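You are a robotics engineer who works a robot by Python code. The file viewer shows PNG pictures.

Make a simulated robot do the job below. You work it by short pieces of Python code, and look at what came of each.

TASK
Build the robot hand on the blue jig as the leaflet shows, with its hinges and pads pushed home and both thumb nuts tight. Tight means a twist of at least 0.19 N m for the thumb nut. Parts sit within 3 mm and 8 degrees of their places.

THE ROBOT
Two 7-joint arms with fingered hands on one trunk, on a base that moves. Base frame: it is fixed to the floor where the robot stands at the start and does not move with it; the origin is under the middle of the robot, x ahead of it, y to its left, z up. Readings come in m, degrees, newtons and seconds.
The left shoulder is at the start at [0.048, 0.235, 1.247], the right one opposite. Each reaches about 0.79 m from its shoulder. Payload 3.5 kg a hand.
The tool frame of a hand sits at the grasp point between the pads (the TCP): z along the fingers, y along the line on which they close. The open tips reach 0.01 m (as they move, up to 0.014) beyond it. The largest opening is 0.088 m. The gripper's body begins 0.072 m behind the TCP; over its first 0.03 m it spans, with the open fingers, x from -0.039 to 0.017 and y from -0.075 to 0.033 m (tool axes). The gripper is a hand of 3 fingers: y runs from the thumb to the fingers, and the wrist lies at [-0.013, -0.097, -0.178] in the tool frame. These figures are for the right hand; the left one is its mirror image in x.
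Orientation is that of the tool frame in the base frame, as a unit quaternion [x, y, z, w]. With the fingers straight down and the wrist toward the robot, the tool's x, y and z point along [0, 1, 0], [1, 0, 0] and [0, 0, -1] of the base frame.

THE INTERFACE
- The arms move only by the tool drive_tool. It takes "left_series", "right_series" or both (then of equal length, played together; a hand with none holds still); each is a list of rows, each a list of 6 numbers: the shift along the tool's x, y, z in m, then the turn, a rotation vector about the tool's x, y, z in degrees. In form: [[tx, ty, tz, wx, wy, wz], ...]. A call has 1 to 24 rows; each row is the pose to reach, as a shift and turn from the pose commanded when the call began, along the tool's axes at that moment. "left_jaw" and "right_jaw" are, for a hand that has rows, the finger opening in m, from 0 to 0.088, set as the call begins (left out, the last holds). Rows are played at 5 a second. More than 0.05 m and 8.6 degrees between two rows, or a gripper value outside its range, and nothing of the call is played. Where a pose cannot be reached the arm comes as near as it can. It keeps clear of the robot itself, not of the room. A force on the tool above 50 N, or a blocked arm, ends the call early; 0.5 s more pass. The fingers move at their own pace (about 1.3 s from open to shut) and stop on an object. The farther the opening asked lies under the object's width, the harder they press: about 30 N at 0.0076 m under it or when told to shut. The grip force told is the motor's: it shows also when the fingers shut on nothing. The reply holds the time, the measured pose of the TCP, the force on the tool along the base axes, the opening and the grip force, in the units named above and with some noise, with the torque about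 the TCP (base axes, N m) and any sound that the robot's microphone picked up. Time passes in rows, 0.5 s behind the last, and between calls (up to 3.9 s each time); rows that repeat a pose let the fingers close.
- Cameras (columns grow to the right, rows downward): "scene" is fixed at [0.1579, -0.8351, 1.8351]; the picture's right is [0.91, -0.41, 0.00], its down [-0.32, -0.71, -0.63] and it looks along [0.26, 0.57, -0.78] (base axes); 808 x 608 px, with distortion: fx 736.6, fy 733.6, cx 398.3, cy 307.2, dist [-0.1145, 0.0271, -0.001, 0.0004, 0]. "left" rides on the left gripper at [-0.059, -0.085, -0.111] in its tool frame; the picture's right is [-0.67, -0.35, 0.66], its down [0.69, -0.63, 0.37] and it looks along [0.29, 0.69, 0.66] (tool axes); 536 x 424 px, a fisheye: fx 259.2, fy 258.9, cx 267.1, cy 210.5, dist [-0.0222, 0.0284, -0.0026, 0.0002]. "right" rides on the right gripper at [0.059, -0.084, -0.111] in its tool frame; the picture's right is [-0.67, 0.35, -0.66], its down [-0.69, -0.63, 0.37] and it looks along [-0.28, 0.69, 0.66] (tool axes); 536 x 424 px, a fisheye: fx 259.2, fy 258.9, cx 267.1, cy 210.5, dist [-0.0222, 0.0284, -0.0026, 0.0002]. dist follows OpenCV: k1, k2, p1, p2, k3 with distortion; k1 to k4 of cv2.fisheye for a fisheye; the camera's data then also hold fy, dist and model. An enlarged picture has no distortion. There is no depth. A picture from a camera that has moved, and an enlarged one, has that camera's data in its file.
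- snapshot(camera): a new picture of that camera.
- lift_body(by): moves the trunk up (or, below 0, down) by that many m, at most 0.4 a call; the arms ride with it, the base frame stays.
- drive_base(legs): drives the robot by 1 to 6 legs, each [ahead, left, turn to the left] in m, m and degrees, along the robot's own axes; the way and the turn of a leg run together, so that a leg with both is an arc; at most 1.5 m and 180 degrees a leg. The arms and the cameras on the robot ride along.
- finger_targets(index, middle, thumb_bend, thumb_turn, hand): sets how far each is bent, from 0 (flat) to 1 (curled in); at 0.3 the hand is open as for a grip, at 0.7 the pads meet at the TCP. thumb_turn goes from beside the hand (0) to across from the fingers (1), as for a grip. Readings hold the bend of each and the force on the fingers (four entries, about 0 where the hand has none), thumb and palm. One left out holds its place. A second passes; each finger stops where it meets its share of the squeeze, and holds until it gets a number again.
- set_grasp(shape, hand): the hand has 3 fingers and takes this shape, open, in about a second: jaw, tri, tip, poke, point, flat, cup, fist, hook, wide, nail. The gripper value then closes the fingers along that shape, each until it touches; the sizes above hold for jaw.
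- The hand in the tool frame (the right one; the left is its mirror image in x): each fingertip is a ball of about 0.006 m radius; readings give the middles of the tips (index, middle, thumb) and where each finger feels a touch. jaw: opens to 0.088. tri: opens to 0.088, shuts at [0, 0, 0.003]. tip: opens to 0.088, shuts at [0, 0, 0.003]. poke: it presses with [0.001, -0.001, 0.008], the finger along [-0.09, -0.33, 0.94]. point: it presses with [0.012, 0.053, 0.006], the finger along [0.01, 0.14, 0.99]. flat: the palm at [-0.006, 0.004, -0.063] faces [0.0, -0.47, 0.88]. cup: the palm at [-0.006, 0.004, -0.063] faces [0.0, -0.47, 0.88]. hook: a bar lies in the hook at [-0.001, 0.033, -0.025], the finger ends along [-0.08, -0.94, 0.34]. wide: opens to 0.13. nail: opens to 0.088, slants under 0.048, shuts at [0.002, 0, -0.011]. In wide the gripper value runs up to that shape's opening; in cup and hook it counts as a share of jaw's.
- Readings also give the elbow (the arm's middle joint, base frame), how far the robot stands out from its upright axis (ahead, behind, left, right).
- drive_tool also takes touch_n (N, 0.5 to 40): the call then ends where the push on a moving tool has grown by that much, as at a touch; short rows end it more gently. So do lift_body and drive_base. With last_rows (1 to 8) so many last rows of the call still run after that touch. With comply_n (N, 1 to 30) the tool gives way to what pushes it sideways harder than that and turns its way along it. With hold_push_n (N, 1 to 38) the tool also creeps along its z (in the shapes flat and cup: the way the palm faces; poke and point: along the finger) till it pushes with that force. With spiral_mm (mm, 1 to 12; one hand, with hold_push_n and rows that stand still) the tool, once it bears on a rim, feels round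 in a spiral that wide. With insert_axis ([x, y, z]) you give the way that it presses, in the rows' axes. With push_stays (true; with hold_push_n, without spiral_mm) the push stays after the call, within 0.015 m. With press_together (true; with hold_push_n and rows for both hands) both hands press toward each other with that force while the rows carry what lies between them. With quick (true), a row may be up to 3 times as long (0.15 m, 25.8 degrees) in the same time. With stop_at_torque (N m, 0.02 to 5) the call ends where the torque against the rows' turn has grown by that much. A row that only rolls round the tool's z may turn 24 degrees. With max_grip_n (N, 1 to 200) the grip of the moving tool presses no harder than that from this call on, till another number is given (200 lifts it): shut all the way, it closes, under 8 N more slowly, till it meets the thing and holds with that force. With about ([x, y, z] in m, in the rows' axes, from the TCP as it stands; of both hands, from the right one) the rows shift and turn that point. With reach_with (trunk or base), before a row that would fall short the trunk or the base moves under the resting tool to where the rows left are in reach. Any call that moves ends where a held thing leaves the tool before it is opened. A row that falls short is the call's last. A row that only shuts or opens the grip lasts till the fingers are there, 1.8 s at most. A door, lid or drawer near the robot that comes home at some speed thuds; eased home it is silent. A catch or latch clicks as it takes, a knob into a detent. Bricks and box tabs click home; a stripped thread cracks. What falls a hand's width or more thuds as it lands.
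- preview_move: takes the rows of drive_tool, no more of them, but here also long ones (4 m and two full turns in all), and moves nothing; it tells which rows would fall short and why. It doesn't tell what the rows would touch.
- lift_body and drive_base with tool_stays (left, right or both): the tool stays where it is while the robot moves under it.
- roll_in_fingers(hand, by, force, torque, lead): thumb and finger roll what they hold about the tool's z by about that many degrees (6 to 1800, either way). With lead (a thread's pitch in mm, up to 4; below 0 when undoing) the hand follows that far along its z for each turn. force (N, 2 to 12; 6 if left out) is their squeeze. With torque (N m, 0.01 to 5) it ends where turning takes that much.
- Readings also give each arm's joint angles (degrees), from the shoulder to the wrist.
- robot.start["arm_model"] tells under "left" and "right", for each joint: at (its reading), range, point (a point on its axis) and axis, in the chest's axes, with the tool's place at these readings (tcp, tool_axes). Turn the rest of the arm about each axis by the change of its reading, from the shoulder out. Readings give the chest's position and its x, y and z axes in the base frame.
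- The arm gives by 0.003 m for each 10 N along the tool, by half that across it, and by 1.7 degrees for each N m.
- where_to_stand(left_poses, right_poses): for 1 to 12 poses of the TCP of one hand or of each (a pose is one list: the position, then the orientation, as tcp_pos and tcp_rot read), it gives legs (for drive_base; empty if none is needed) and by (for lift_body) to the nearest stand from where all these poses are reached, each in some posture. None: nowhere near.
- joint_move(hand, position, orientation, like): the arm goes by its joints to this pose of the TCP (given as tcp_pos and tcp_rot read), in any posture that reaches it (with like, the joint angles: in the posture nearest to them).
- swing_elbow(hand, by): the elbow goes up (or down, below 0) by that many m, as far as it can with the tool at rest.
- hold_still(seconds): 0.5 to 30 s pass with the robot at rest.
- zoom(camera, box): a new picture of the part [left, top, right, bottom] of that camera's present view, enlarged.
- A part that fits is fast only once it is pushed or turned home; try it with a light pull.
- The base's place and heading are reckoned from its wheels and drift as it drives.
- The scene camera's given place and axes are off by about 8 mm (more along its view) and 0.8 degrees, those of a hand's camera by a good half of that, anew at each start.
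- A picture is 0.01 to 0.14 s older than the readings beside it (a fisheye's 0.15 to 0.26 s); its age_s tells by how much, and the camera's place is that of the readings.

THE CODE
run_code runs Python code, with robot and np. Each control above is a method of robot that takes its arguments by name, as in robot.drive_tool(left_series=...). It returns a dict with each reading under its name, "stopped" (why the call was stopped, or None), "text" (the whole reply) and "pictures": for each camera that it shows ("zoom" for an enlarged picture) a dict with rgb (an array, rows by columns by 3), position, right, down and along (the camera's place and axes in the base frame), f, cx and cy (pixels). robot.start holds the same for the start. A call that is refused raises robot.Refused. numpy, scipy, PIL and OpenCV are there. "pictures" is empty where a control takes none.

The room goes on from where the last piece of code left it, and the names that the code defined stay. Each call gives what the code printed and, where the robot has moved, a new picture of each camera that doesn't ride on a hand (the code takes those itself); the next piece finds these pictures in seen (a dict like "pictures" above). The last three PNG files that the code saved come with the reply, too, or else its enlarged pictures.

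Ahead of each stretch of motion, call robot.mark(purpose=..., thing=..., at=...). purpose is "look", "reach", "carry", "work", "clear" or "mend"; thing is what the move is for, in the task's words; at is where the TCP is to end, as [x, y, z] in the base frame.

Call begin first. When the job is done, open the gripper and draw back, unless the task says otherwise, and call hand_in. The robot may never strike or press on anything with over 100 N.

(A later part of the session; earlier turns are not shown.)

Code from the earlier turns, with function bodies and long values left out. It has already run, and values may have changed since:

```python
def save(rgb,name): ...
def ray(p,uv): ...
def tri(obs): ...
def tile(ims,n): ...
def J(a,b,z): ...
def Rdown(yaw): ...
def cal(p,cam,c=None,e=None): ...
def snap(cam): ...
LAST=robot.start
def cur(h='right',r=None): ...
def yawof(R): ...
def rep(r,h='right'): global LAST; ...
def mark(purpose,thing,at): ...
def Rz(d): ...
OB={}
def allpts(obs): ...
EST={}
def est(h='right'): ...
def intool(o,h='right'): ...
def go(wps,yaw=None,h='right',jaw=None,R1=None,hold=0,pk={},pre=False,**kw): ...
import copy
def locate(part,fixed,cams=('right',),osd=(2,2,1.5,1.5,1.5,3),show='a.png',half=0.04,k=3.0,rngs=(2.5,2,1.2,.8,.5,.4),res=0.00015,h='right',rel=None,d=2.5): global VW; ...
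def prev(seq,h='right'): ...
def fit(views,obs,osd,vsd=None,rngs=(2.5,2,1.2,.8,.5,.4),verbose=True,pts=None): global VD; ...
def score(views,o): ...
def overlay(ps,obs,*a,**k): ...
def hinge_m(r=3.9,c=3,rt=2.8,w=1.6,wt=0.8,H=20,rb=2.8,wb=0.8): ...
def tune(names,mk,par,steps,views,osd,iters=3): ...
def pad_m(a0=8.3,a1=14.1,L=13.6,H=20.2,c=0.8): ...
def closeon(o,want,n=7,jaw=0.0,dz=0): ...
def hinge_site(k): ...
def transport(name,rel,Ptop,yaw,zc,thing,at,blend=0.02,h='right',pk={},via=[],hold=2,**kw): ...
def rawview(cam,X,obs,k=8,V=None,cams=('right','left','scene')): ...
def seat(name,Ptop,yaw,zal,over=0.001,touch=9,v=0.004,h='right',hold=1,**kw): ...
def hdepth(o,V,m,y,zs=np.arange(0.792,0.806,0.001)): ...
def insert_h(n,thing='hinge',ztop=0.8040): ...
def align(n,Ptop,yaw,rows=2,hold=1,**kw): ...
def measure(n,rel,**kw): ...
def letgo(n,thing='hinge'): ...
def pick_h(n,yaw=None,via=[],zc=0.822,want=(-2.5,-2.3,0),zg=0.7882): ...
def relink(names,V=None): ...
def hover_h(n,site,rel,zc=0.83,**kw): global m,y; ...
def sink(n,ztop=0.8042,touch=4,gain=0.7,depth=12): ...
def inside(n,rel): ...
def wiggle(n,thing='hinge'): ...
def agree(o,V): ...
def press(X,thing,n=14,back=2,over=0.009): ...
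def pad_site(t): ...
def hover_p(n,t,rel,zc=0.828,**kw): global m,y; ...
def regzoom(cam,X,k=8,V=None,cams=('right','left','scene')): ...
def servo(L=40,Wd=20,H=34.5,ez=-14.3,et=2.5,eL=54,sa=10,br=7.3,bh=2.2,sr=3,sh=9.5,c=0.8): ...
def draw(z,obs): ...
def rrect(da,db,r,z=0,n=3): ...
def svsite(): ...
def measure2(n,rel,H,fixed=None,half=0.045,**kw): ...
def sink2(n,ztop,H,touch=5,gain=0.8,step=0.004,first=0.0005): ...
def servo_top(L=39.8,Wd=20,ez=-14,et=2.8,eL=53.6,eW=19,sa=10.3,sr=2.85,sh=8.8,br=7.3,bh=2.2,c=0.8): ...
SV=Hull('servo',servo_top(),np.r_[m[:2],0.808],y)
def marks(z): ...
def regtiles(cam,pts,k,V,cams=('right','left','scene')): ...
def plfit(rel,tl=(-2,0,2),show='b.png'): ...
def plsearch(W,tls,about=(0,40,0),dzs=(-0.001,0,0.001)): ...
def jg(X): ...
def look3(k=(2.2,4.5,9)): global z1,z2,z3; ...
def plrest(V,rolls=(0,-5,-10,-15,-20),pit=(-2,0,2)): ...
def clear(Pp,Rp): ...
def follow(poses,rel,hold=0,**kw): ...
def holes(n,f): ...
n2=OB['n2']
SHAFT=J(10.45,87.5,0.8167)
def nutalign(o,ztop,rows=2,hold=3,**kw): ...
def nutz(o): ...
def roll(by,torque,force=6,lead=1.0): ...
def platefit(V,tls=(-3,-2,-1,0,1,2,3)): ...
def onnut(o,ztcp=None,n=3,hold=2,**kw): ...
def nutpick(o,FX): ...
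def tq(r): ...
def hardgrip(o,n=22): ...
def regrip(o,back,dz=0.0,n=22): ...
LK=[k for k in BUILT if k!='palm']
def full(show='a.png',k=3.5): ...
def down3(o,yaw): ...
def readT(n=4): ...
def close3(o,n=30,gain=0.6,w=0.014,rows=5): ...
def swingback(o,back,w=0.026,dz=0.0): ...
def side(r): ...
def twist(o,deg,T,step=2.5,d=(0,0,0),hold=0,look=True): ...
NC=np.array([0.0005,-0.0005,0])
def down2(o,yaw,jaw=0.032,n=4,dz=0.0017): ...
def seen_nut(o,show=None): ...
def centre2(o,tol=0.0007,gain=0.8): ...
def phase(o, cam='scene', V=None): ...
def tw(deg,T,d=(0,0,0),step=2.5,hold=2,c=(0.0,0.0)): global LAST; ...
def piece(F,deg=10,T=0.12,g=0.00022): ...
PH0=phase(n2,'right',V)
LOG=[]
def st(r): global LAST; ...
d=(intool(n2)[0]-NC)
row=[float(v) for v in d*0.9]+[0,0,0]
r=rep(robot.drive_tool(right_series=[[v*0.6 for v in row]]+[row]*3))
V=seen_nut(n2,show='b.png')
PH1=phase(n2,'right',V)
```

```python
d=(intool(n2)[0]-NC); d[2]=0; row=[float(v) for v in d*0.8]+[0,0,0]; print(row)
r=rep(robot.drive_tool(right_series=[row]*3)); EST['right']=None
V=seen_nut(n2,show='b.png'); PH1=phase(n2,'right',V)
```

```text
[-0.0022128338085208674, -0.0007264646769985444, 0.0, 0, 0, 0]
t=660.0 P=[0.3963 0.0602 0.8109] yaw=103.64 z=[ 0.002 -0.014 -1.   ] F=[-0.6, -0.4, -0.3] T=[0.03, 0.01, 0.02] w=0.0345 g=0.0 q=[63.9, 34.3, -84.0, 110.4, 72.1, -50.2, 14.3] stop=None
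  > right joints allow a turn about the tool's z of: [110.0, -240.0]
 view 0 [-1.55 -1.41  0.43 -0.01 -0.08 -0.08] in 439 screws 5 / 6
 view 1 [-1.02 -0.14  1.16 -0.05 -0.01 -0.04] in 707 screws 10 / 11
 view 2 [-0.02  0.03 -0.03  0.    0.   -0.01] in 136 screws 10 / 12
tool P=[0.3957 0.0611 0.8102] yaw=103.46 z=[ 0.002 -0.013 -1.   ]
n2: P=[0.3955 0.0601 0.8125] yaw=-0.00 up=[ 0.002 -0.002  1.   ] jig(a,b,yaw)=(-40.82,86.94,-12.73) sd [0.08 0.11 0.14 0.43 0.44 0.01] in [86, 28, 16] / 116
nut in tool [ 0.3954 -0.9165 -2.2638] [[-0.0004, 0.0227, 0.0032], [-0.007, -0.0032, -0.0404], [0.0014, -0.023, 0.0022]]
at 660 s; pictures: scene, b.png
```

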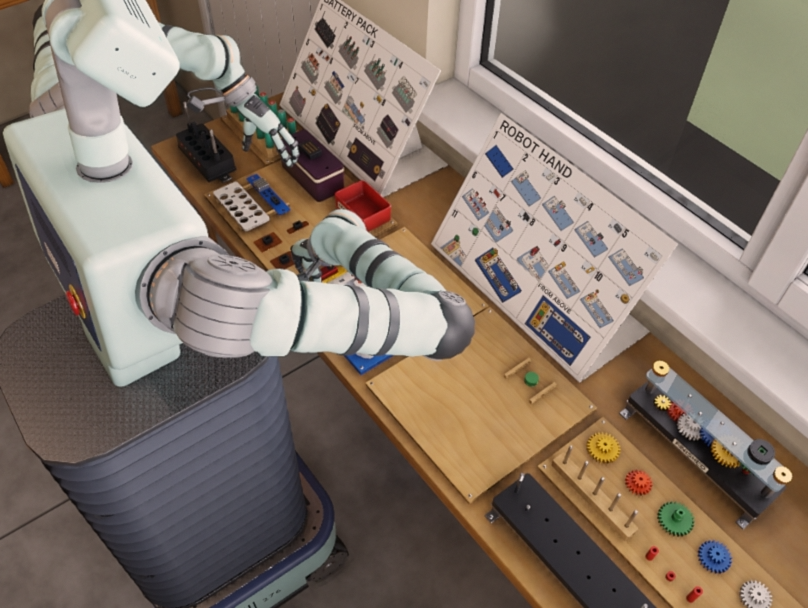

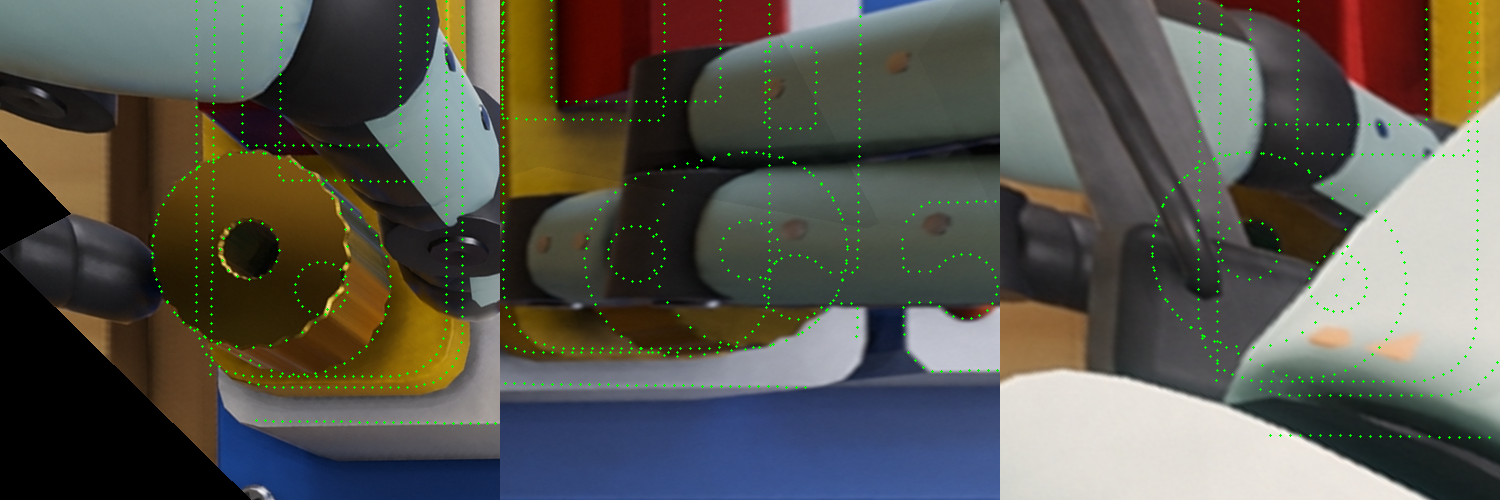

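```python
mark('work','near thumb nut',[0.3957,0.0611,0.8102])
LOG=[]
def st(r,tag=''):
    global LAST; LAST=r; P,R=cur(); F=R.T@np.array(r.get('right_mean force') or r['right_wrist_force']); tp=r['right_fingertips']
    LOG.append(f"{tag} t={r['time']:.1f} yaw={yawof(R):.1f} P={np.round(P,4)} stop={r['stopped']} Tz={r['right_wrist_torque'][2]} F={F.round(1)} w={r['right_width']} ff={r['right_finger forces']} tips={tp[0]} {tp[2]} touch={r.get('right_touch')} snd={r.get('sound')}")
    return F,r['right_wrist_torque'][2],tp[2][0],tp[0][1]-tp[2][1],yawof(R)
def slowtight(n=28,w=0.005,first=12.5,ymin=64):
    r=robot.drive_tool(right_series=[[0.]*6]*5,right_jaw=w,max_grip_n=n); F,Tz,tx,gap,yw=st(r,'close')
    ok=np.hypot(F[0],F[1])<3 and gap>0.025 and abs(tx)<0.003; deg=first; Ts=[]; txp=None
    while ok and len(Ts)<16:
        if deg:
            d=np.clip(np.array([F[0],F[1],0])*0.0002,-0.0007,0.0007); d[np.abs(d)<0.00025]=0
            t=r['right_touch']; c=(np.array(t[0])+np.array(t[2]))/2
            rows=[[float(v) for v in d]+[0,0,float(a)] for a in np.arange(2.5,deg+0.01,2.5)]; rows+=[rows[-1]]
            r=robot.drive_tool(right_series=rows,stop_at_torque=0.26 if not Ts else 0.12,about=[float(c[0]),float(c[1]),0.0])
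        else: r=robot.hold_still(seconds=0.5)
        txp=tx; F,Tz,tx,gap,yw=st(r,f'turn {deg}'); Ts.append(Tz); t=r.get('right_touch') or [None]*3
        if (len(Ts)>1 and np.mean(Ts[-2:])>=0.25) or (len(Ts)>2 and np.mean(Ts[-3:])>=0.228) or Tz>=0.29: LOG.append('DONE'); break
        if tx>0.002 or tx<-0.007 or np.hypot(F[0],F[1])>4.2 or gap<0.025 or yw<ymin or not(t[0] and t[2]): LOG.append('GUARD'); break
        deg=0 if (Tz>=0.215 or (tx<-0.002 and (deg or tx>txp+0.0003))) else (2.5 if Tz>0.18 else 5)
    if gap>0.024:
        r=robot.drive_tool(right_series=[[0.]*6]*2,right_jaw=0.033); st(r,'open')
    return r
try: r=slowtight()
finally:
    EST['right']=None; print('\n'.join(LOG))
V=seen_nut(n2,show='b.png'); PH2=phase(n2,'right',V); save(np.vstack([PH0,PH1,PH2]),'c.png')
```

```text
close t=662.0 yaw=103.6 P=[0.3965 0.0603 0.8107] stop=None Tz=-0.05 F=[-0.8  0.5 -0.1] w=0.0153 ff=[26.8, 0.0, 0.1, 0.0, 26.0, 0.0] tips=[0.0004, 0.013, 0.0031] [0.0008, -0.0147, 0.0023] touch=[[0.0003, 0.0105, 0.0037], None, [0.0015, -0.0101, 0.0022]] snd=None
turn 12.5 t=663.3 yaw=91.0 P=[0.3961 0.0606 0.8107] stop=None Tz=0.02 F=[1.2 1.9 0.4] w=0.0152 ff=[27.3, 0.0, 0.1, 0.0, 25.1, 0.0] tips=[0.0004, 0.013, 0.0031] [-0.0023, -0.0139, 0.0018] touch=[[0.0002, 0.0116, 0.0035], None, [-0.0039, -0.0111, 0.0023]] snd=None
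turn 0 t=663.8 yaw=91.0 P=[0.3961 0.0606 0.8107] stop=None Tz=0.07 F=[0.9 2.1 0.1] w=0.0153 ff=[27.3, 0.0, 0.0, 0.0, 25.1, 0.0] tips=[0.0004, 0.013, 0.0031] [-0.0023, -0.0139, 0.0018] touch=[[-0.0002, 0.0111, 0.003], None, [-0.0031, -0.0113, 0.0018]] snd=None
turn 5 t=664.6 yaw=85.8 P=[0.3961 0.061  0.8104] stop=None Tz=0.07 F=[0.9 3.  0.3] w=0.0153 ff=[27.7, 0.1, 0.0, 0.0, 25.2, 0.1] tips=[0.002, 0.0143, 0.0024] [-0.0027, -0.0141, 0.0008] touch=[[0.0001, 0.0108, 0.0028], None, [-0.0029, -0.011, 0.0]] snd=None
turn 0 t=665.1 yaw=86.0 P=[0.3963 0.0609 0.8102] stop=None Tz=0.12 F=[1.2 2.6 0. ] w=0.0153 ff=[28.4, 0.1, 0.0, 0.1, 25.7, 0.0] tips=[0.002, 0.0143, 0.0024] [-0.0027, -0.0141, 0.0008] touch=[[0.0009, 0.0104, 0.0027], None, [-0.0016, -0.0106, 0.0018]] snd=None
turn 5 t=666.1 yaw=81.3 P=[0.3952 0.0613 0.8109] stop=None Tz=0.24 F=[ 1.1  3.3 -0.2] w=0.0147 ff=[29.4, 0.0, 0.0, 0.1, 25.9, 0.0] tips=[-0.0003, 0.0139, 0.0036] [-0.0027, -0.0141, 0.0008] touch=[[0.0002, 0.0113, 0.0034], None, [-0.0025, -0.0113, 0.0006]] snd=None
turn 0 t=666.6 yaw=81.3 P=[0.3952 0.0613 0.8109] stop=None Tz=0.18 F=[ 0.9  2.9 -0. ] w=0.015 ff=[29.3, 0.0, 0.0, 0.1, 26.1, 0.0] tips=[-0.0003, 0.0139, 0.0036] [-0.0027, -0.0141, 0.0008] touch=[[-0.0007, 0.0114, 0.0025], None, [-0.0021, -0.0106, 0.0005]] snd=None
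turn 5 t=667.4 yaw=76.5 P=[0.395  0.0617 0.8109] stop=None Tz=0.32 F=[0.8 2.2 0.4] w=0.0146 ff=[30.1, 0.0, 0.0, 0.0, 27.3, 0.0] tips=[-0.0003, 0.0139, 0.0036] [-0.0027, -0.0141, 0.0008] touch=[[-0.0005, 0.0107, 0.0026], None, [-0.0021, -0.0107, 0.0008]] snd=None
DONE
open t=668.9 yaw=76.0 P=[0.395  0.061  0.8112] stop=None Tz=-0.02 F=[0.5 0.6 0.4] w=0.0336 ff=[0.1, 0.0, 0.0, 0.0, 0.0, 0.0] tips=[-0.0007, 0.0224, 0.0025] [0.0002, -0.023, 0.0032] touch=None snd=None
 view 0 [-1.38 -1.88  0.17  0.14  0.06 -0.04] in 468 screws 2 / 3
 view 1 [-1.19 -0.16  1.19 -0.05 -0.03 -0.05] in 673 screws 9 / 11
 view 2 [-0.06  0.02  0.02 -0.    0.   -0.  ] in 108 screws 11 / 14
tool P=[0.3956 0.0618 0.8113] yaw=76.08 z=[-0.002 -0.008 -1.   ]
n2: P=[0.3967 0.0613 0.8122] yaw=-0.00 up=[ 0.002 -0.004  1.   ] jig(a,b,yaw)=(-39.40,87.85,-12.73) sd [0.08 0.08 0.09 0.4  0.42 0.01] in [75, 60, 23] / 116
nut in tool [-1.1862 -0.2245 -0.9431] [[-0.0007, 0.0224, 0.0025], [-0.0075, -0.0034, -0.0404], [0.0002, -0.023, 0.0032]]
at 669 s; pictures: scene, b.png, c.png
```

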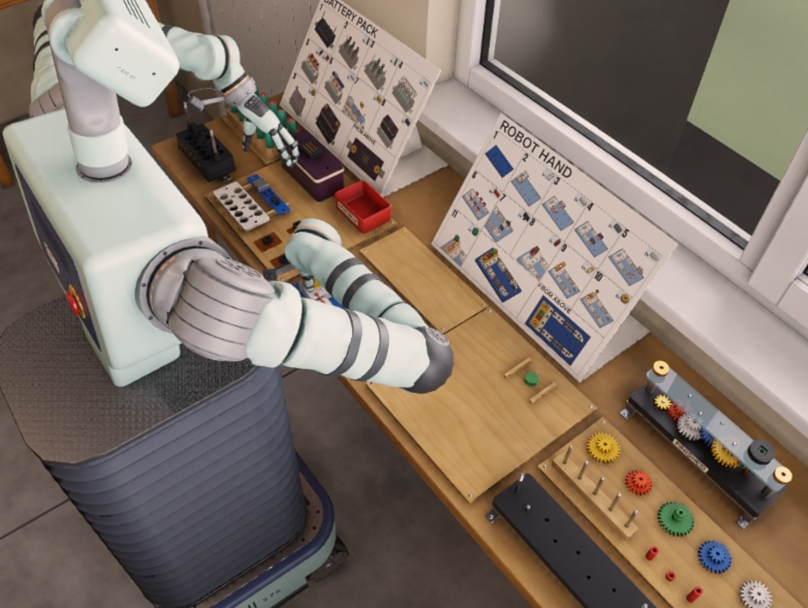

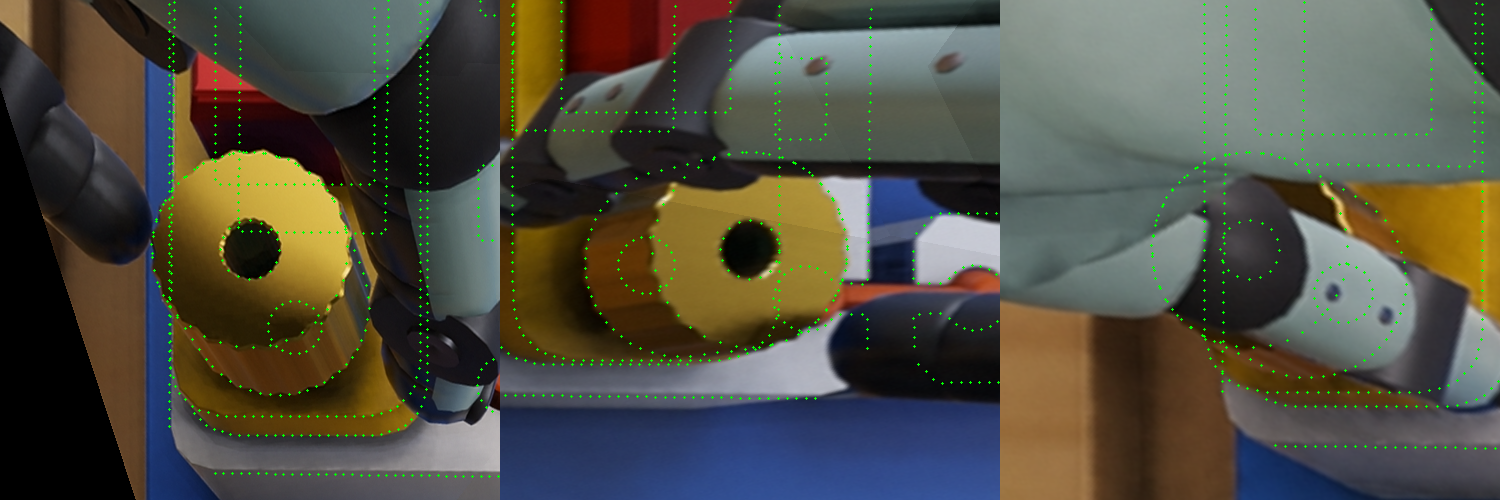

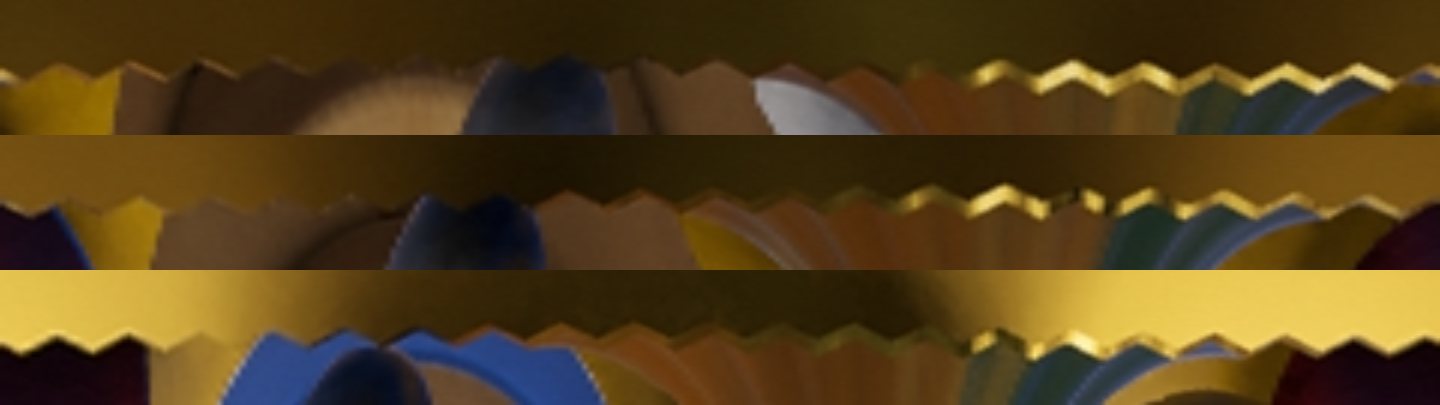

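```python
z=robot.zoom(camera='scene',box=[490,345,570,405])['pictures']['zoom']; save(z['rgb'],'a.png')
print([k for k in OB]); sp=OB['sp']; print(sp.P,sp.__dict__.keys()); print(OB['rail'].P, jg(OB['rail'].P), jg(sp.P))
```

```text
['palm', 'w1', 'w2', 'g1', 'g2', 'tipA', 'tipB', 'rail', 'h1', 'h2', 'h3', 'h4', 'h5', 'h6', 'p1', 'p2', 'n1', 'n2', 'sp', 'servo', 'plate']
[ 0.6795 -0.286   0.7821] dict_keys(['name', 'pieces', 'P', 'R', 'step', 'segs', 'X', 'T', 'N'])
[ 0.6833 -0.3181  0.7789] [ 156.5 -345.4  778.9] [ 159.9 -313.2  782.1]
at 669 s; pictures: a.png
```

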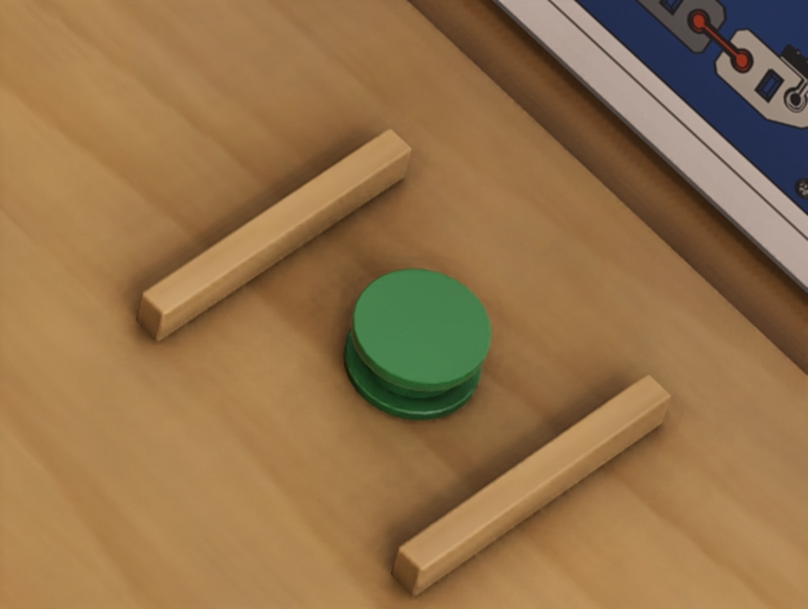

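```python
a=robot.zoom(camera='scene',box=[420,215,510,285])['pictures']['zoom']['rgb']
b=robot.zoom(camera='scene',box=[460,235,560,310])['pictures']['zoom']['rgb']
c_=robot.zoom(camera='scene',box=[515,285,615,370])['pictures']['zoom']['rgb']
save(a,'a.png'); save(b,'b.png'); save(c_,'c.png')
```

```text
at 669 s; pictures: a.png, b.png, c.png
```

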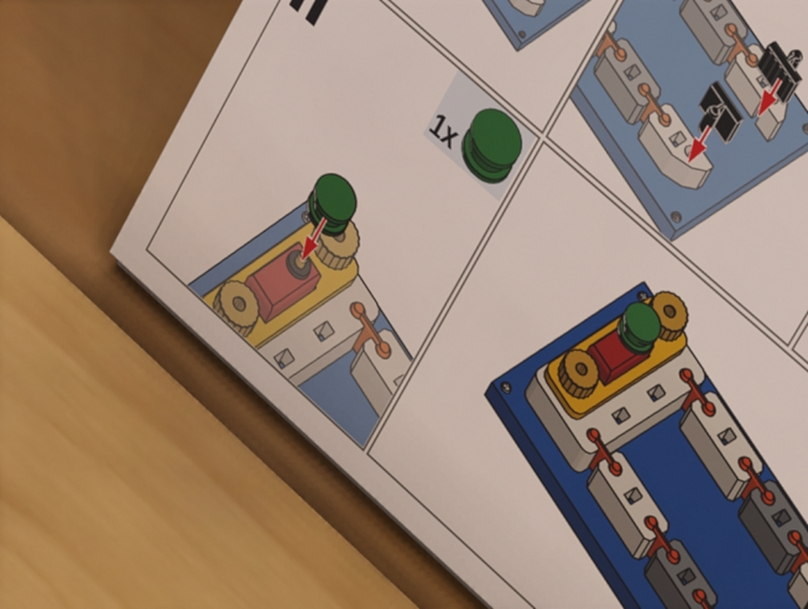

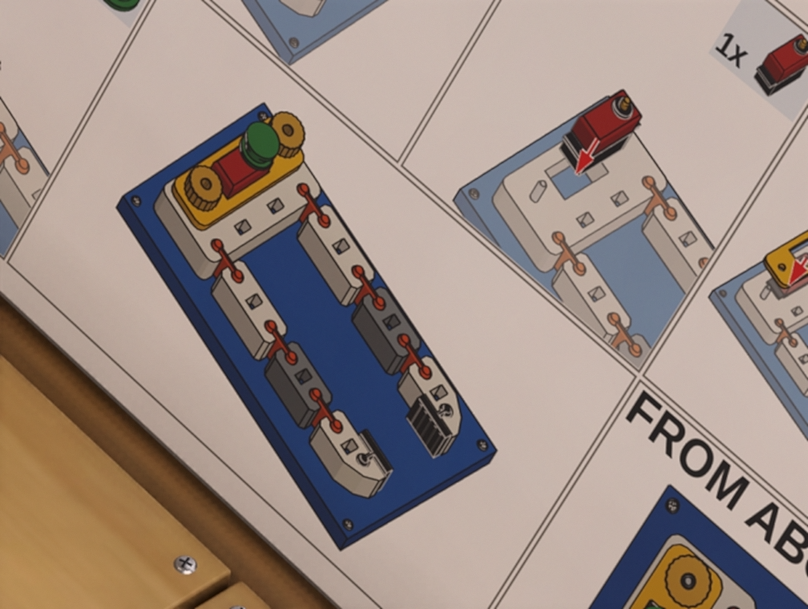

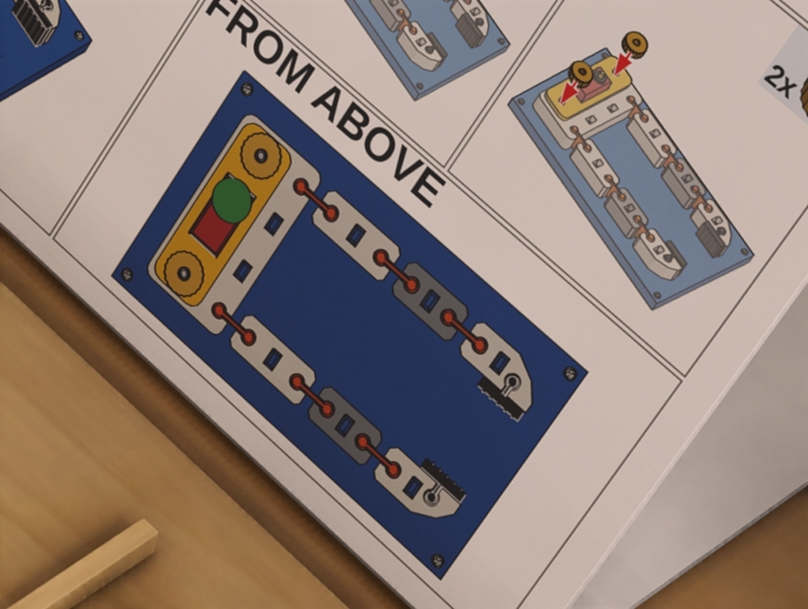

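```python
S=cal(snap('scene'),'scene'); L=cal(snap('left'),'left')
for nm,a,b in [('TL',(503,114),(103,164)),('TR',(676,245),(160,58)),('BR',(581,380),(255,77))]:
    X,e=tri([(S,a),(L,b)]); print(nm,jg(X),e)
o,d=ray(S,(581,380)); print(jg(o+d*(0.762-o[2])/d[2])); o,d=ray(S,(432,243)); print(jg(o+d*(0.762-o[2])/d[2]))
for yw in [45,58,70]:
    prev([(np.array([0.3956,0.0618,0.85]),76),(np.r_[sp.P[:2],0.83],yw),(np.r_[sp.P[:2],0.779],yw)])
```

```text
TL [ 382.9   51.3 1021.3] [np.float64(2.2), np.float64(2.2)]
TR [ 382.  -361.4 1018.7] [np.float64(0.0), np.float64(0.0)]
BR [ 233.6 -363.8  764. ] [np.float64(2.7), np.float64(2.7)]
[ 238.1 -362.3  762. ]
[235.9  58.7 762. ]
3 every row is in reach
right fingertips at the last pose, as now bent (base frame): [[0.696, -0.273, 0.776], [0.682, -0.296, 0.819], [0.664, -0.305, 0.776]]
3 every row is in reach
right fingertips at the last pose, as now bent (base frame): [[0.692, -0.27, 0.776], [0.684, -0.296, 0.819], [0.668, -0.308, 0.776]]
3 every row is in reach
right fingertips at the last pose, as now bent (base frame): [[0.688, -0.268, 0.776], [0.685, -0.295, 0.819], [0.672, -0.31, 0.776]]
at 669 s; pictures: scene
```

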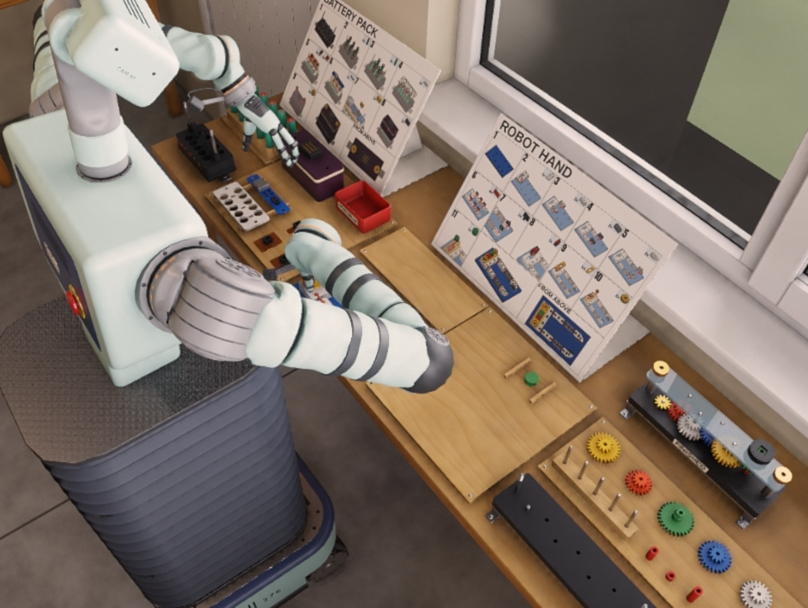

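```python
YS=52.0; P0,R0=est('right'); R1=Rdown(YS); G=sp.P-R1@NC; G[2]=0.797
mark('reach','green spool',[G[0],G[1],0.7805])
r=go([[P0[0],P0[1],0.85],[G[0],G[1],0.835],G],YS,jaw=0.036,hold=3,pk=dict(blend=0.022,rot=(0.2,0.85)))
print(r['right_fingertips'])
FXS=[OB['rail']]+[OB[k] for k in ['tipA','tipB','g1','g2','p1','p2']]
V=locate(sp,FXS,cams=('right','left','scene'),osd=(1.5,1.5,.5,.5,.5,.01),half=0.045,k=3,d=1,res=0.00018,show='b.png'); print(intool(sp)[0]*1000)
```

```text
t=674.2 P=[ 0.6781 -0.287   0.7973] yaw=51.92 z=[ 0.009  0.001 -1.   ] F=[0.0, -0.5, 0.5] T=[0.0, -0.01, 0.02] w=0.0366 g=0.1 q=[46.7, 70.4, -65.8, 80.5, 114.2, -33.0, -28.3] stop=None
  > right joints allow a turn about the tool's z of: [0.0, -70.0]
[[-0.0005, 0.0234, 0.0031], [-0.0075, -0.0034, -0.0404], [0.0, -0.0249, 0.0023]]
 view 0 [-0.38 -0.22  1.02  0.07  0.05 -0.07] in 324 screws 5 / 5
 view 1 [-0.47  1.22 -0.26 -0.08 -0.04 -0.03] in 700 screws 10 / 11
 view 2 [ 0.02 -0.01 -0.18  0.   -0.    0.  ] in 586 screws 13 / 14
tool P=[ 0.6789 -0.2868  0.7981] yaw=51.96 z=[ 0.008  0.004 -1.   ]
sp: P=[ 0.6795 -0.2858  0.7823] yaw=0.00 up=[-0.     0.006  1.   ] jig(a,b,yaw)=(159.89,-313.10,-12.73) sd [0.09 0.07 0.08 0.37 0.36 0.01] in [89, 70, 3] / 103
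[ 0.2316  0.9918 15.7596]
at 674 s; pictures: scene, b.png
```

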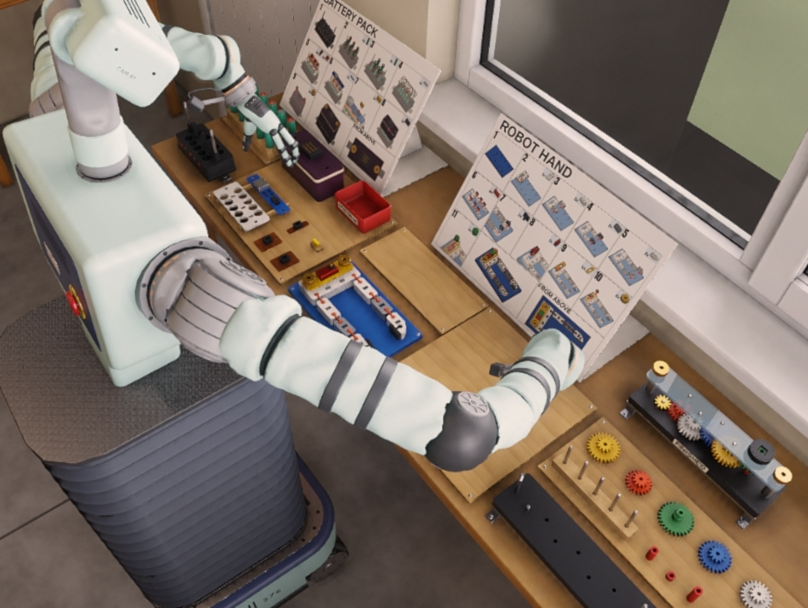

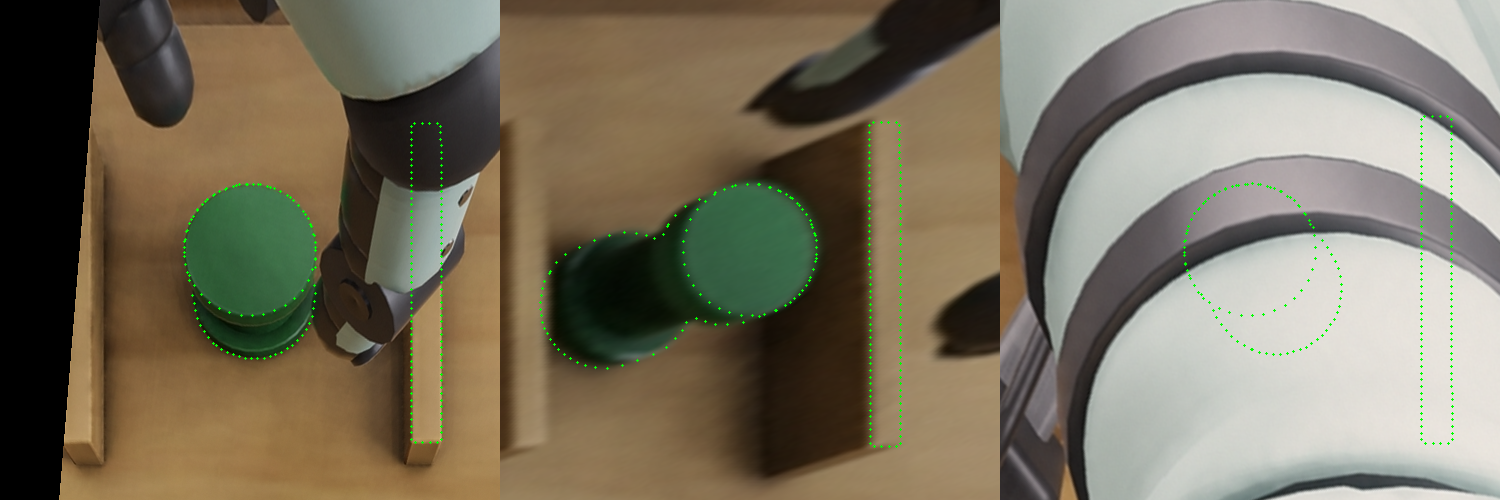

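```python
ESTs=EST['right']
print(SV.P,jg(SV.P),len(SV.pieces),[ (np.round(q.min(0),1),np.round(q.max(0),1)) for q in SV.pieces]); print(SHAFT,jg(SHAFT))
a=robot.zoom(camera='scene',box=[285,245,425,360])['pictures']['zoom']['rgb']; save(a,'a.png')
b=robot.zoom(camera='scene',box=[290,250,370,310])['pictures']['zoom']['rgb']; save(b,'b.png')
```

```text
[0.4364 0.0699 0.8074] [  1.3  87.5 807.4] 4 [(array([-19.9, -10. , -16.8]), array([19.9, 10. ,  0. ])), (array([-26.8,  -9.5, -16.8]), array([ 26.8,   9.5, -14. ])), (array([ 7.5, -2.8,  0. ]), array([13.2,  2.8,  8.8])), (array([ 3. , -7.3,  0. ]), array([17.6,  7.3,  2.2]))]
[0.4454 0.072  0.8167] [ 10.5  87.5 816.7]
at 674 s; pictures: a.png, b.png
```

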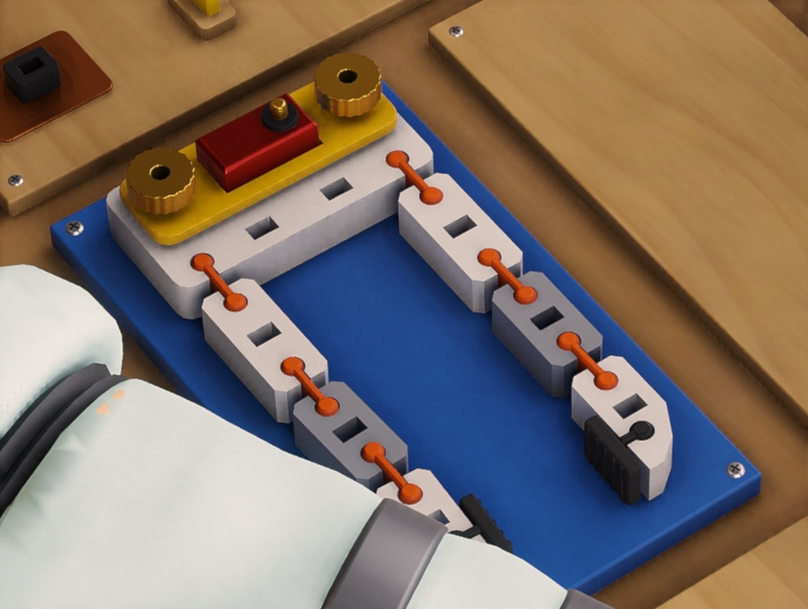

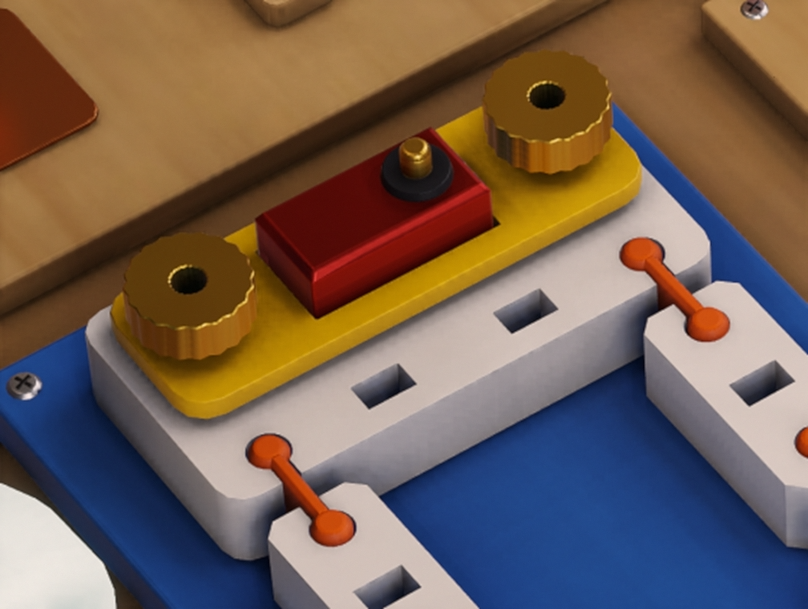

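```python
cams=('left','scene')
V2=locate(None,[OB[k] for k in LK],cams=cams,k=4)
allo=[OB[k] for k in OB if k not in('rail','sp')]
W2=[regtiles(c,allpts(allo),{'left':8,'scene':10}[c],V2,cams) for c in cams]
print([len(w) for w in W2])
cp={k:copy.copy(OB[k]) for k in OB if k not in('rail','sp')}
for k,o in cp.items():
    sd=(1,1,1,1,1,.01) if k in('n1','n2') else (1,1,1,1,1,2)
    try: fit(W2,[o],[sd],rngs=(1.5,1,.6,.4),verbose=False); print(o, ' was',jg(OB[k].P))
    except Exception as e: print(k,e)
s_=cp['servo']; print('shaft',jg(s_.w((0.01035,0,0.0088))) , jg(s_.w((10.35,0,8.8))))
save(tile([overlay(v,[cp[k] for k in ['servo','plate','n1','n2']],J(10,87,0.8162),0.05,0.8162,res=0.00014) for v in W2],2),'a.png')
```

```text
view 0 [-0.4   1.07  0.   -0.05 -0.02 -0.03] in 696 screws 10 / 11
 view 1 [ 0.05 -0.01 -0.16  0.   -0.    0.  ] in 635 screws 13 / 14
[6, 4]
palm: P=[0.4376 0.062  0.7911] yaw=102.24 up=[ 0.002 -0.002  1.   ] jig(a,b,yaw)=(0.60,79.47,89.51)  was [  0.2  79.5 791. ]
w1: P=[0.4912 0.0126 0.7909] yaw=12.68 up=[0.003 0.003 1.   ] jig(a,b,yaw)=(42.08,19.54,-0.06)  was [ 41.8  19.8 791.1]
w2: P=[ 0.4092 -0.0059  0.7909] yaw=12.96 up=[0.004 0.003 1.   ] jig(a,b,yaw)=(-42.01,19.49,0.23)  was [-41.8  20.  791. ]
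g1: P=[ 0.4212 -0.0572  0.7908] yaw=15.57 up=[0.004 0.003 1.   ] jig(a,b,yaw)=(-41.66,-33.16,2.84)  was [-41.7 -33.3 790.9]
g2: P=[ 0.5029 -0.0388  0.7908] yaw=12.41 up=[0.004 0.003 1.   ] jig(a,b,yaw)=(42.09,-33.20,-0.32)  was [ 42.  -33.2 791. ]
tipA: P=[ 0.5135 -0.0864  0.7909] yaw=12.62 up=[0.    0.003 1.   ] jig(a,b,yaw)=(41.94,-81.94,-0.11)  was [ 41.9 -81.9 790.9]
tipB: P=[ 0.4318 -0.105   0.7908] yaw=9.10 up=[0.003 0.002 1.   ] jig(a,b,yaw)=(-41.78,-82.08,-3.64)  was [-41.7 -82.2 790.9]
h1: P=[ 0.498  -0.0156  0.7926] yaw=13.15 up=[-0.001  0.006  1.   ] jig(a,b,yaw)=(42.48,-9.54,0.41)  was [ 42.3  -9.4 792.7]
h2: P=[0.485  0.0408 0.7928] yaw=13.51 up=[-0.011 -0.005  1.   ] jig(a,b,yaw)=(42.21,48.36,0.78)  was [ 42.1  48.7 792.8]
h3: P=[ 0.5081 -0.062   0.7929] yaw=13.39 up=[0.008 0.011 1.   ] jig(a,b,yaw)=(42.07,-57.01,0.66)  was [ 42.5 -57.3 792.8]
h4: P=[0.4029 0.0226 0.793 ] yaw=13.26 up=[ 0.004 -0.019  1.   ] jig(a,b,yaw)=(-41.86,48.77,0.53)  was [-42.   49.1 793. ]
h5: P=[ 0.4273 -0.0804  0.7932] yaw=13.61 up=[ 0.017 -0.01   1.   ] jig(a,b,yaw)=(-40.77,-57.12,0.88)  was [-41.6 -56.7 793.6]
h6: P=[ 0.4159 -0.034   0.7928] yaw=11.69 up=[-0.002  0.006  1.   ] jig(a,b,yaw)=(-41.66,-9.37,-1.04)  was [-41.9  -8.8 792.9]
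p1: P=[ 0.4367 -0.1153  0.7928] yaw=7.59 up=[ 0.003 -0.011  1.   ] jig(a,b,yaw)=(-39.33,-93.25,-5.15)  was [-39.6 -93.2 793.1]
p2: P=[ 0.5124 -0.0978  0.7927] yaw=-169.34 up=[ 0.025 -0.003  1.   ] jig(a,b,yaw)=(38.39,-92.90,-182.08)  was [ 38.3 -92.8 792.7]
n1: P=[0.475  0.0785 0.812 ] yaw=-0.00 up=[0.011 0.016 1.   ] jig(a,b,yaw)=(40.72,87.40,-12.74)  was [ 40.2  87.2 812.5]
n2: P=[0.3967 0.0613 0.8122] yaw=-0.00 up=[ 0.003 -0.004  1.   ] jig(a,b,yaw)=(-39.44,87.80,-12.73)  was [-39.4  87.9 812.2]
servo: P=[0.4362 0.0697 0.8079] yaw=13.27 up=[ 0.019 -0.001  1.   ] jig(a,b,yaw)=(0.97,87.34,0.54)  was [  1.3  87.5 807.4]
plate: P=[0.4364 0.0692 0.798 ] yaw=102.30 up=[ 0.004 -0.005  1.   ] jig(a,b,yaw)=(1.09,86.78,89.56)  was [  1.1  87.5 798.3]
shaft [  1.   87.3 807.9] [ 11.5  87.4 816.5]
at 674 s; pictures: a.png
```

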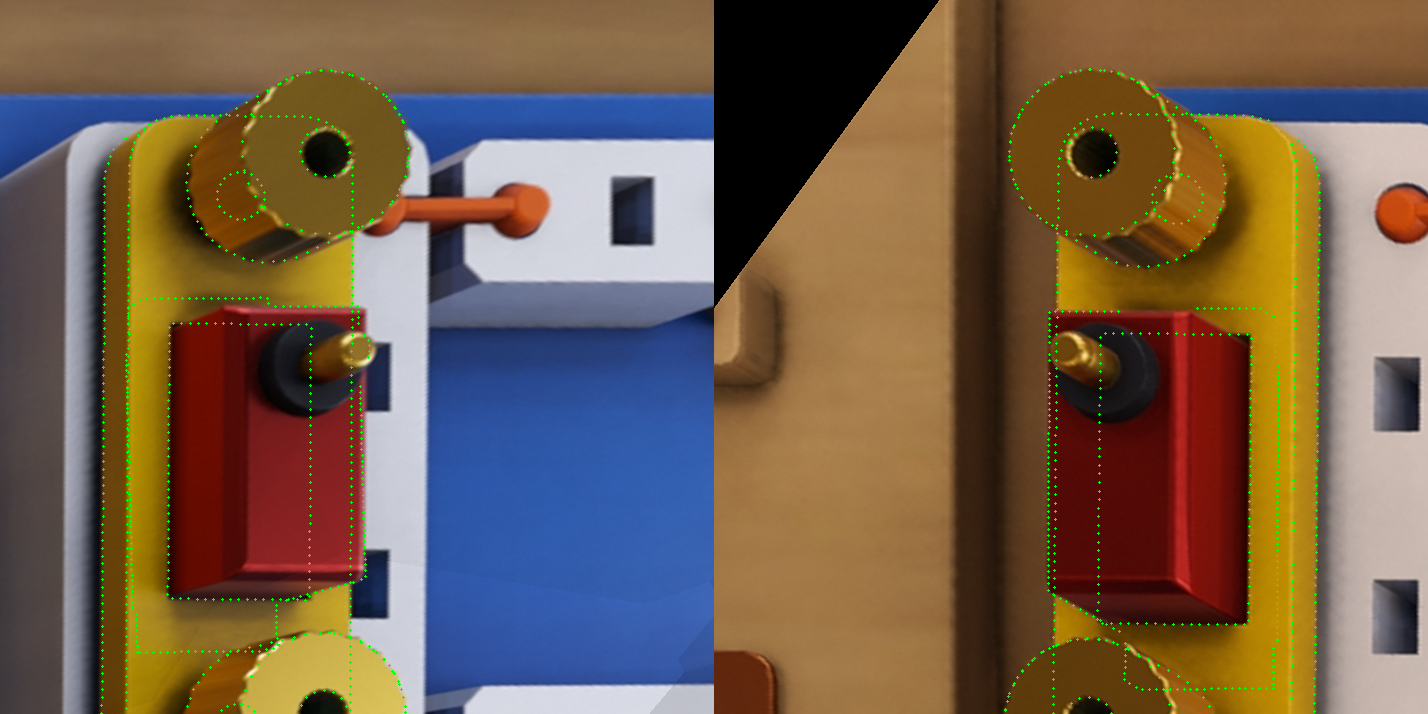

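```python
for k in ['palm','servo','plate','n1','n2']: OB[k].P,OB[k].R=cp[k].P,cp[k].R
SV.R=Rz(SV.yaw()); SV.P[2]=0.8077
m=J(11.05,86.95,0.8162); EST['right']=ESTs
R1=Rdown(YS); G=sp.P-R1@NC; G[2]=0.7808
r=go([G],YS,pk=dict(n=4),hold=3); print(r['right_fingertips'])
V=locate(sp,FXS,cams=('right','left','scene'),osd=(1,1,.5,.5,.5,.01),half=0.045,k=3,d=1,res=0.00018,show='b.png'); print(intool(sp)[0]*1000)
```

```text
t=675.6 P=[ 0.6813 -0.2879  0.7808] yaw=52.17 z=[-0.008  0.001 -1.   ] F=[0.3, -0.8, 0.0] T=[-0.04, -0.06, 0.04] w=0.0366 g=0.0 q=[46.0, 67.6, -65.5, 77.1, 114.9, -33.7, -30.1] stop=None
  > right joints allow a turn about the tool's z of: [0.0, -60.0]
[[-0.0005, 0.0234, 0.0031], [-0.0075, -0.0034, -0.0404], [0.0, -0.0249, 0.0023]]
 view 0 [-2.15  1.21 -0.53  0.05  0.   -0.  ] in 332 screws 5 / 5
 view 1 [-0.32  1.19 -0.03 -0.05 -0.01 -0.03] in 636 screws 10 / 11
 view 2 [ 0.03 -0.03 -0.17  0.   -0.    0.  ] in 594 screws 13 / 13
tool P=[ 0.6799 -0.2849  0.7802] yaw=52.01 z=[-0.008  0.    -1.   ]
sp: P=[ 0.6796 -0.2858  0.7821] yaw=0.00 up=[-0.002  0.009  1.   ] jig(a,b,yaw)=(160.02,-313.13,-12.73) sd [0.09 0.07 0.08 0.35 0.35 0.01] in [97, 71, 5] / 103
[-0.3533 -0.8737 -1.9178]
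at 676 s; pictures: scene, b.png
```

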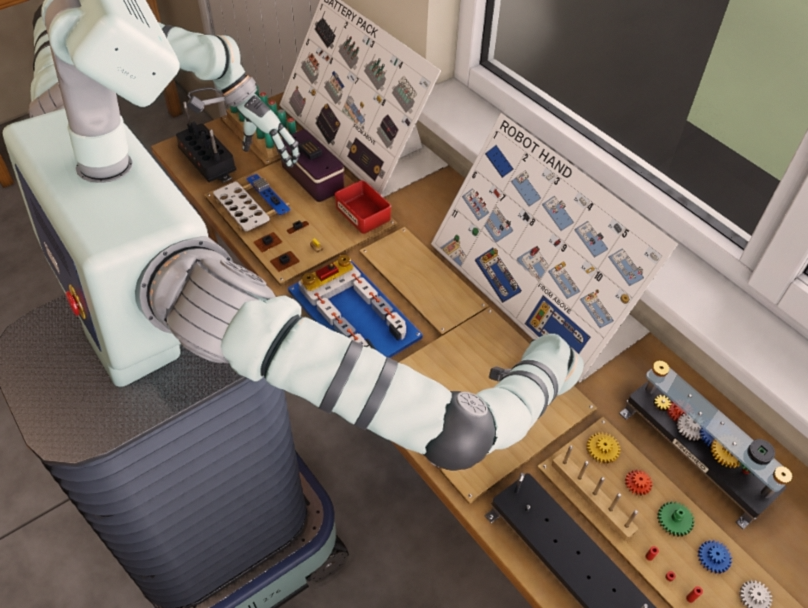

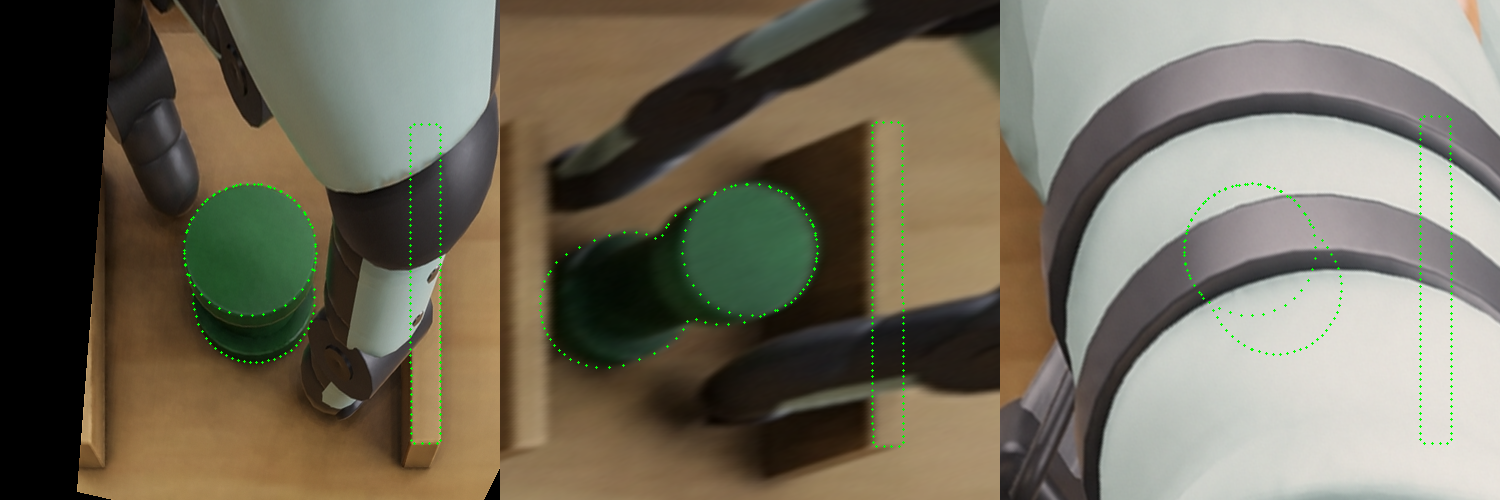

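```python
row=[-0.0007,0.0,0.0,0,0,0]
r=rep(robot.drive_tool(right_series=[row]*5,right_jaw=0.0,max_grip_n=10)); EST['right']=None; print(r['right_fingertips'],r['right_finger forces'],r.get('right_touch'))
V=locate(sp,FXS,cams=('right','left','scene'),osd=(1.5,1.5,1,3,3,.01),half=0.03,k=3,d=1,res=0.00012,show='b.png'); rel=intool(sp); print(rel[0]*1000,rel[1][:,2])
```

```text
t=677.4 P=[ 0.6824 -0.2856  0.7812] yaw=52.17 z=[-0.006  0.    -1.   ] F=[-0.1, -0.3, -0.3] T=[-0.02, -0.02, 0.0] w=0.0184 g=10.2 q=[46.1, 67.5, -65.4, 76.9, 115.0, -33.9, -30.2] stop=None
  > right joints allow a turn about the tool's z of: [0.0, -60.0]
[[0.0004, 0.0154, 0.003], [-0.0074, -0.0027, -0.0454], [0.0004, -0.0144, 0.0016]] [9.0, 0.1, 0.1, 0.1, 8.4, 0.1] [[0.0017, 0.0131, 0.0021], None, [0.0009, -0.0105, 0.0009]]
 view 0 [-2.42 -0.25  0.38  0.04  0.03 -0.1 ] in 358 screws 5 / 5
 view 1 [-0.58  1.16 -0.06 -0.06 -0.03 -0.03] in 659 screws 10 / 11
 view 2 [ 0.03 -0.02 -0.18  0.   -0.    0.  ] in 593 screws 13 / 13
tool P=[ 0.6807 -0.2851  0.7807] yaw=52.01 z=[-0.007 -0.001 -1.   ]
sp: P=[ 0.6794 -0.2845  0.7837] yaw=0.10 up=[-0.105  0.038  0.994] jig(a,b,yaw)=(160.10,-311.78,-12.63) sd [0.12 0.13 0.12 0.75 0.61 0.01] in [48, 37, 1] / 102
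[ 1.4034 -0.3918 -2.9226] [ 0.1114 -0.0402 -0.993 ]
at 677 s; pictures: scene, b.png
```

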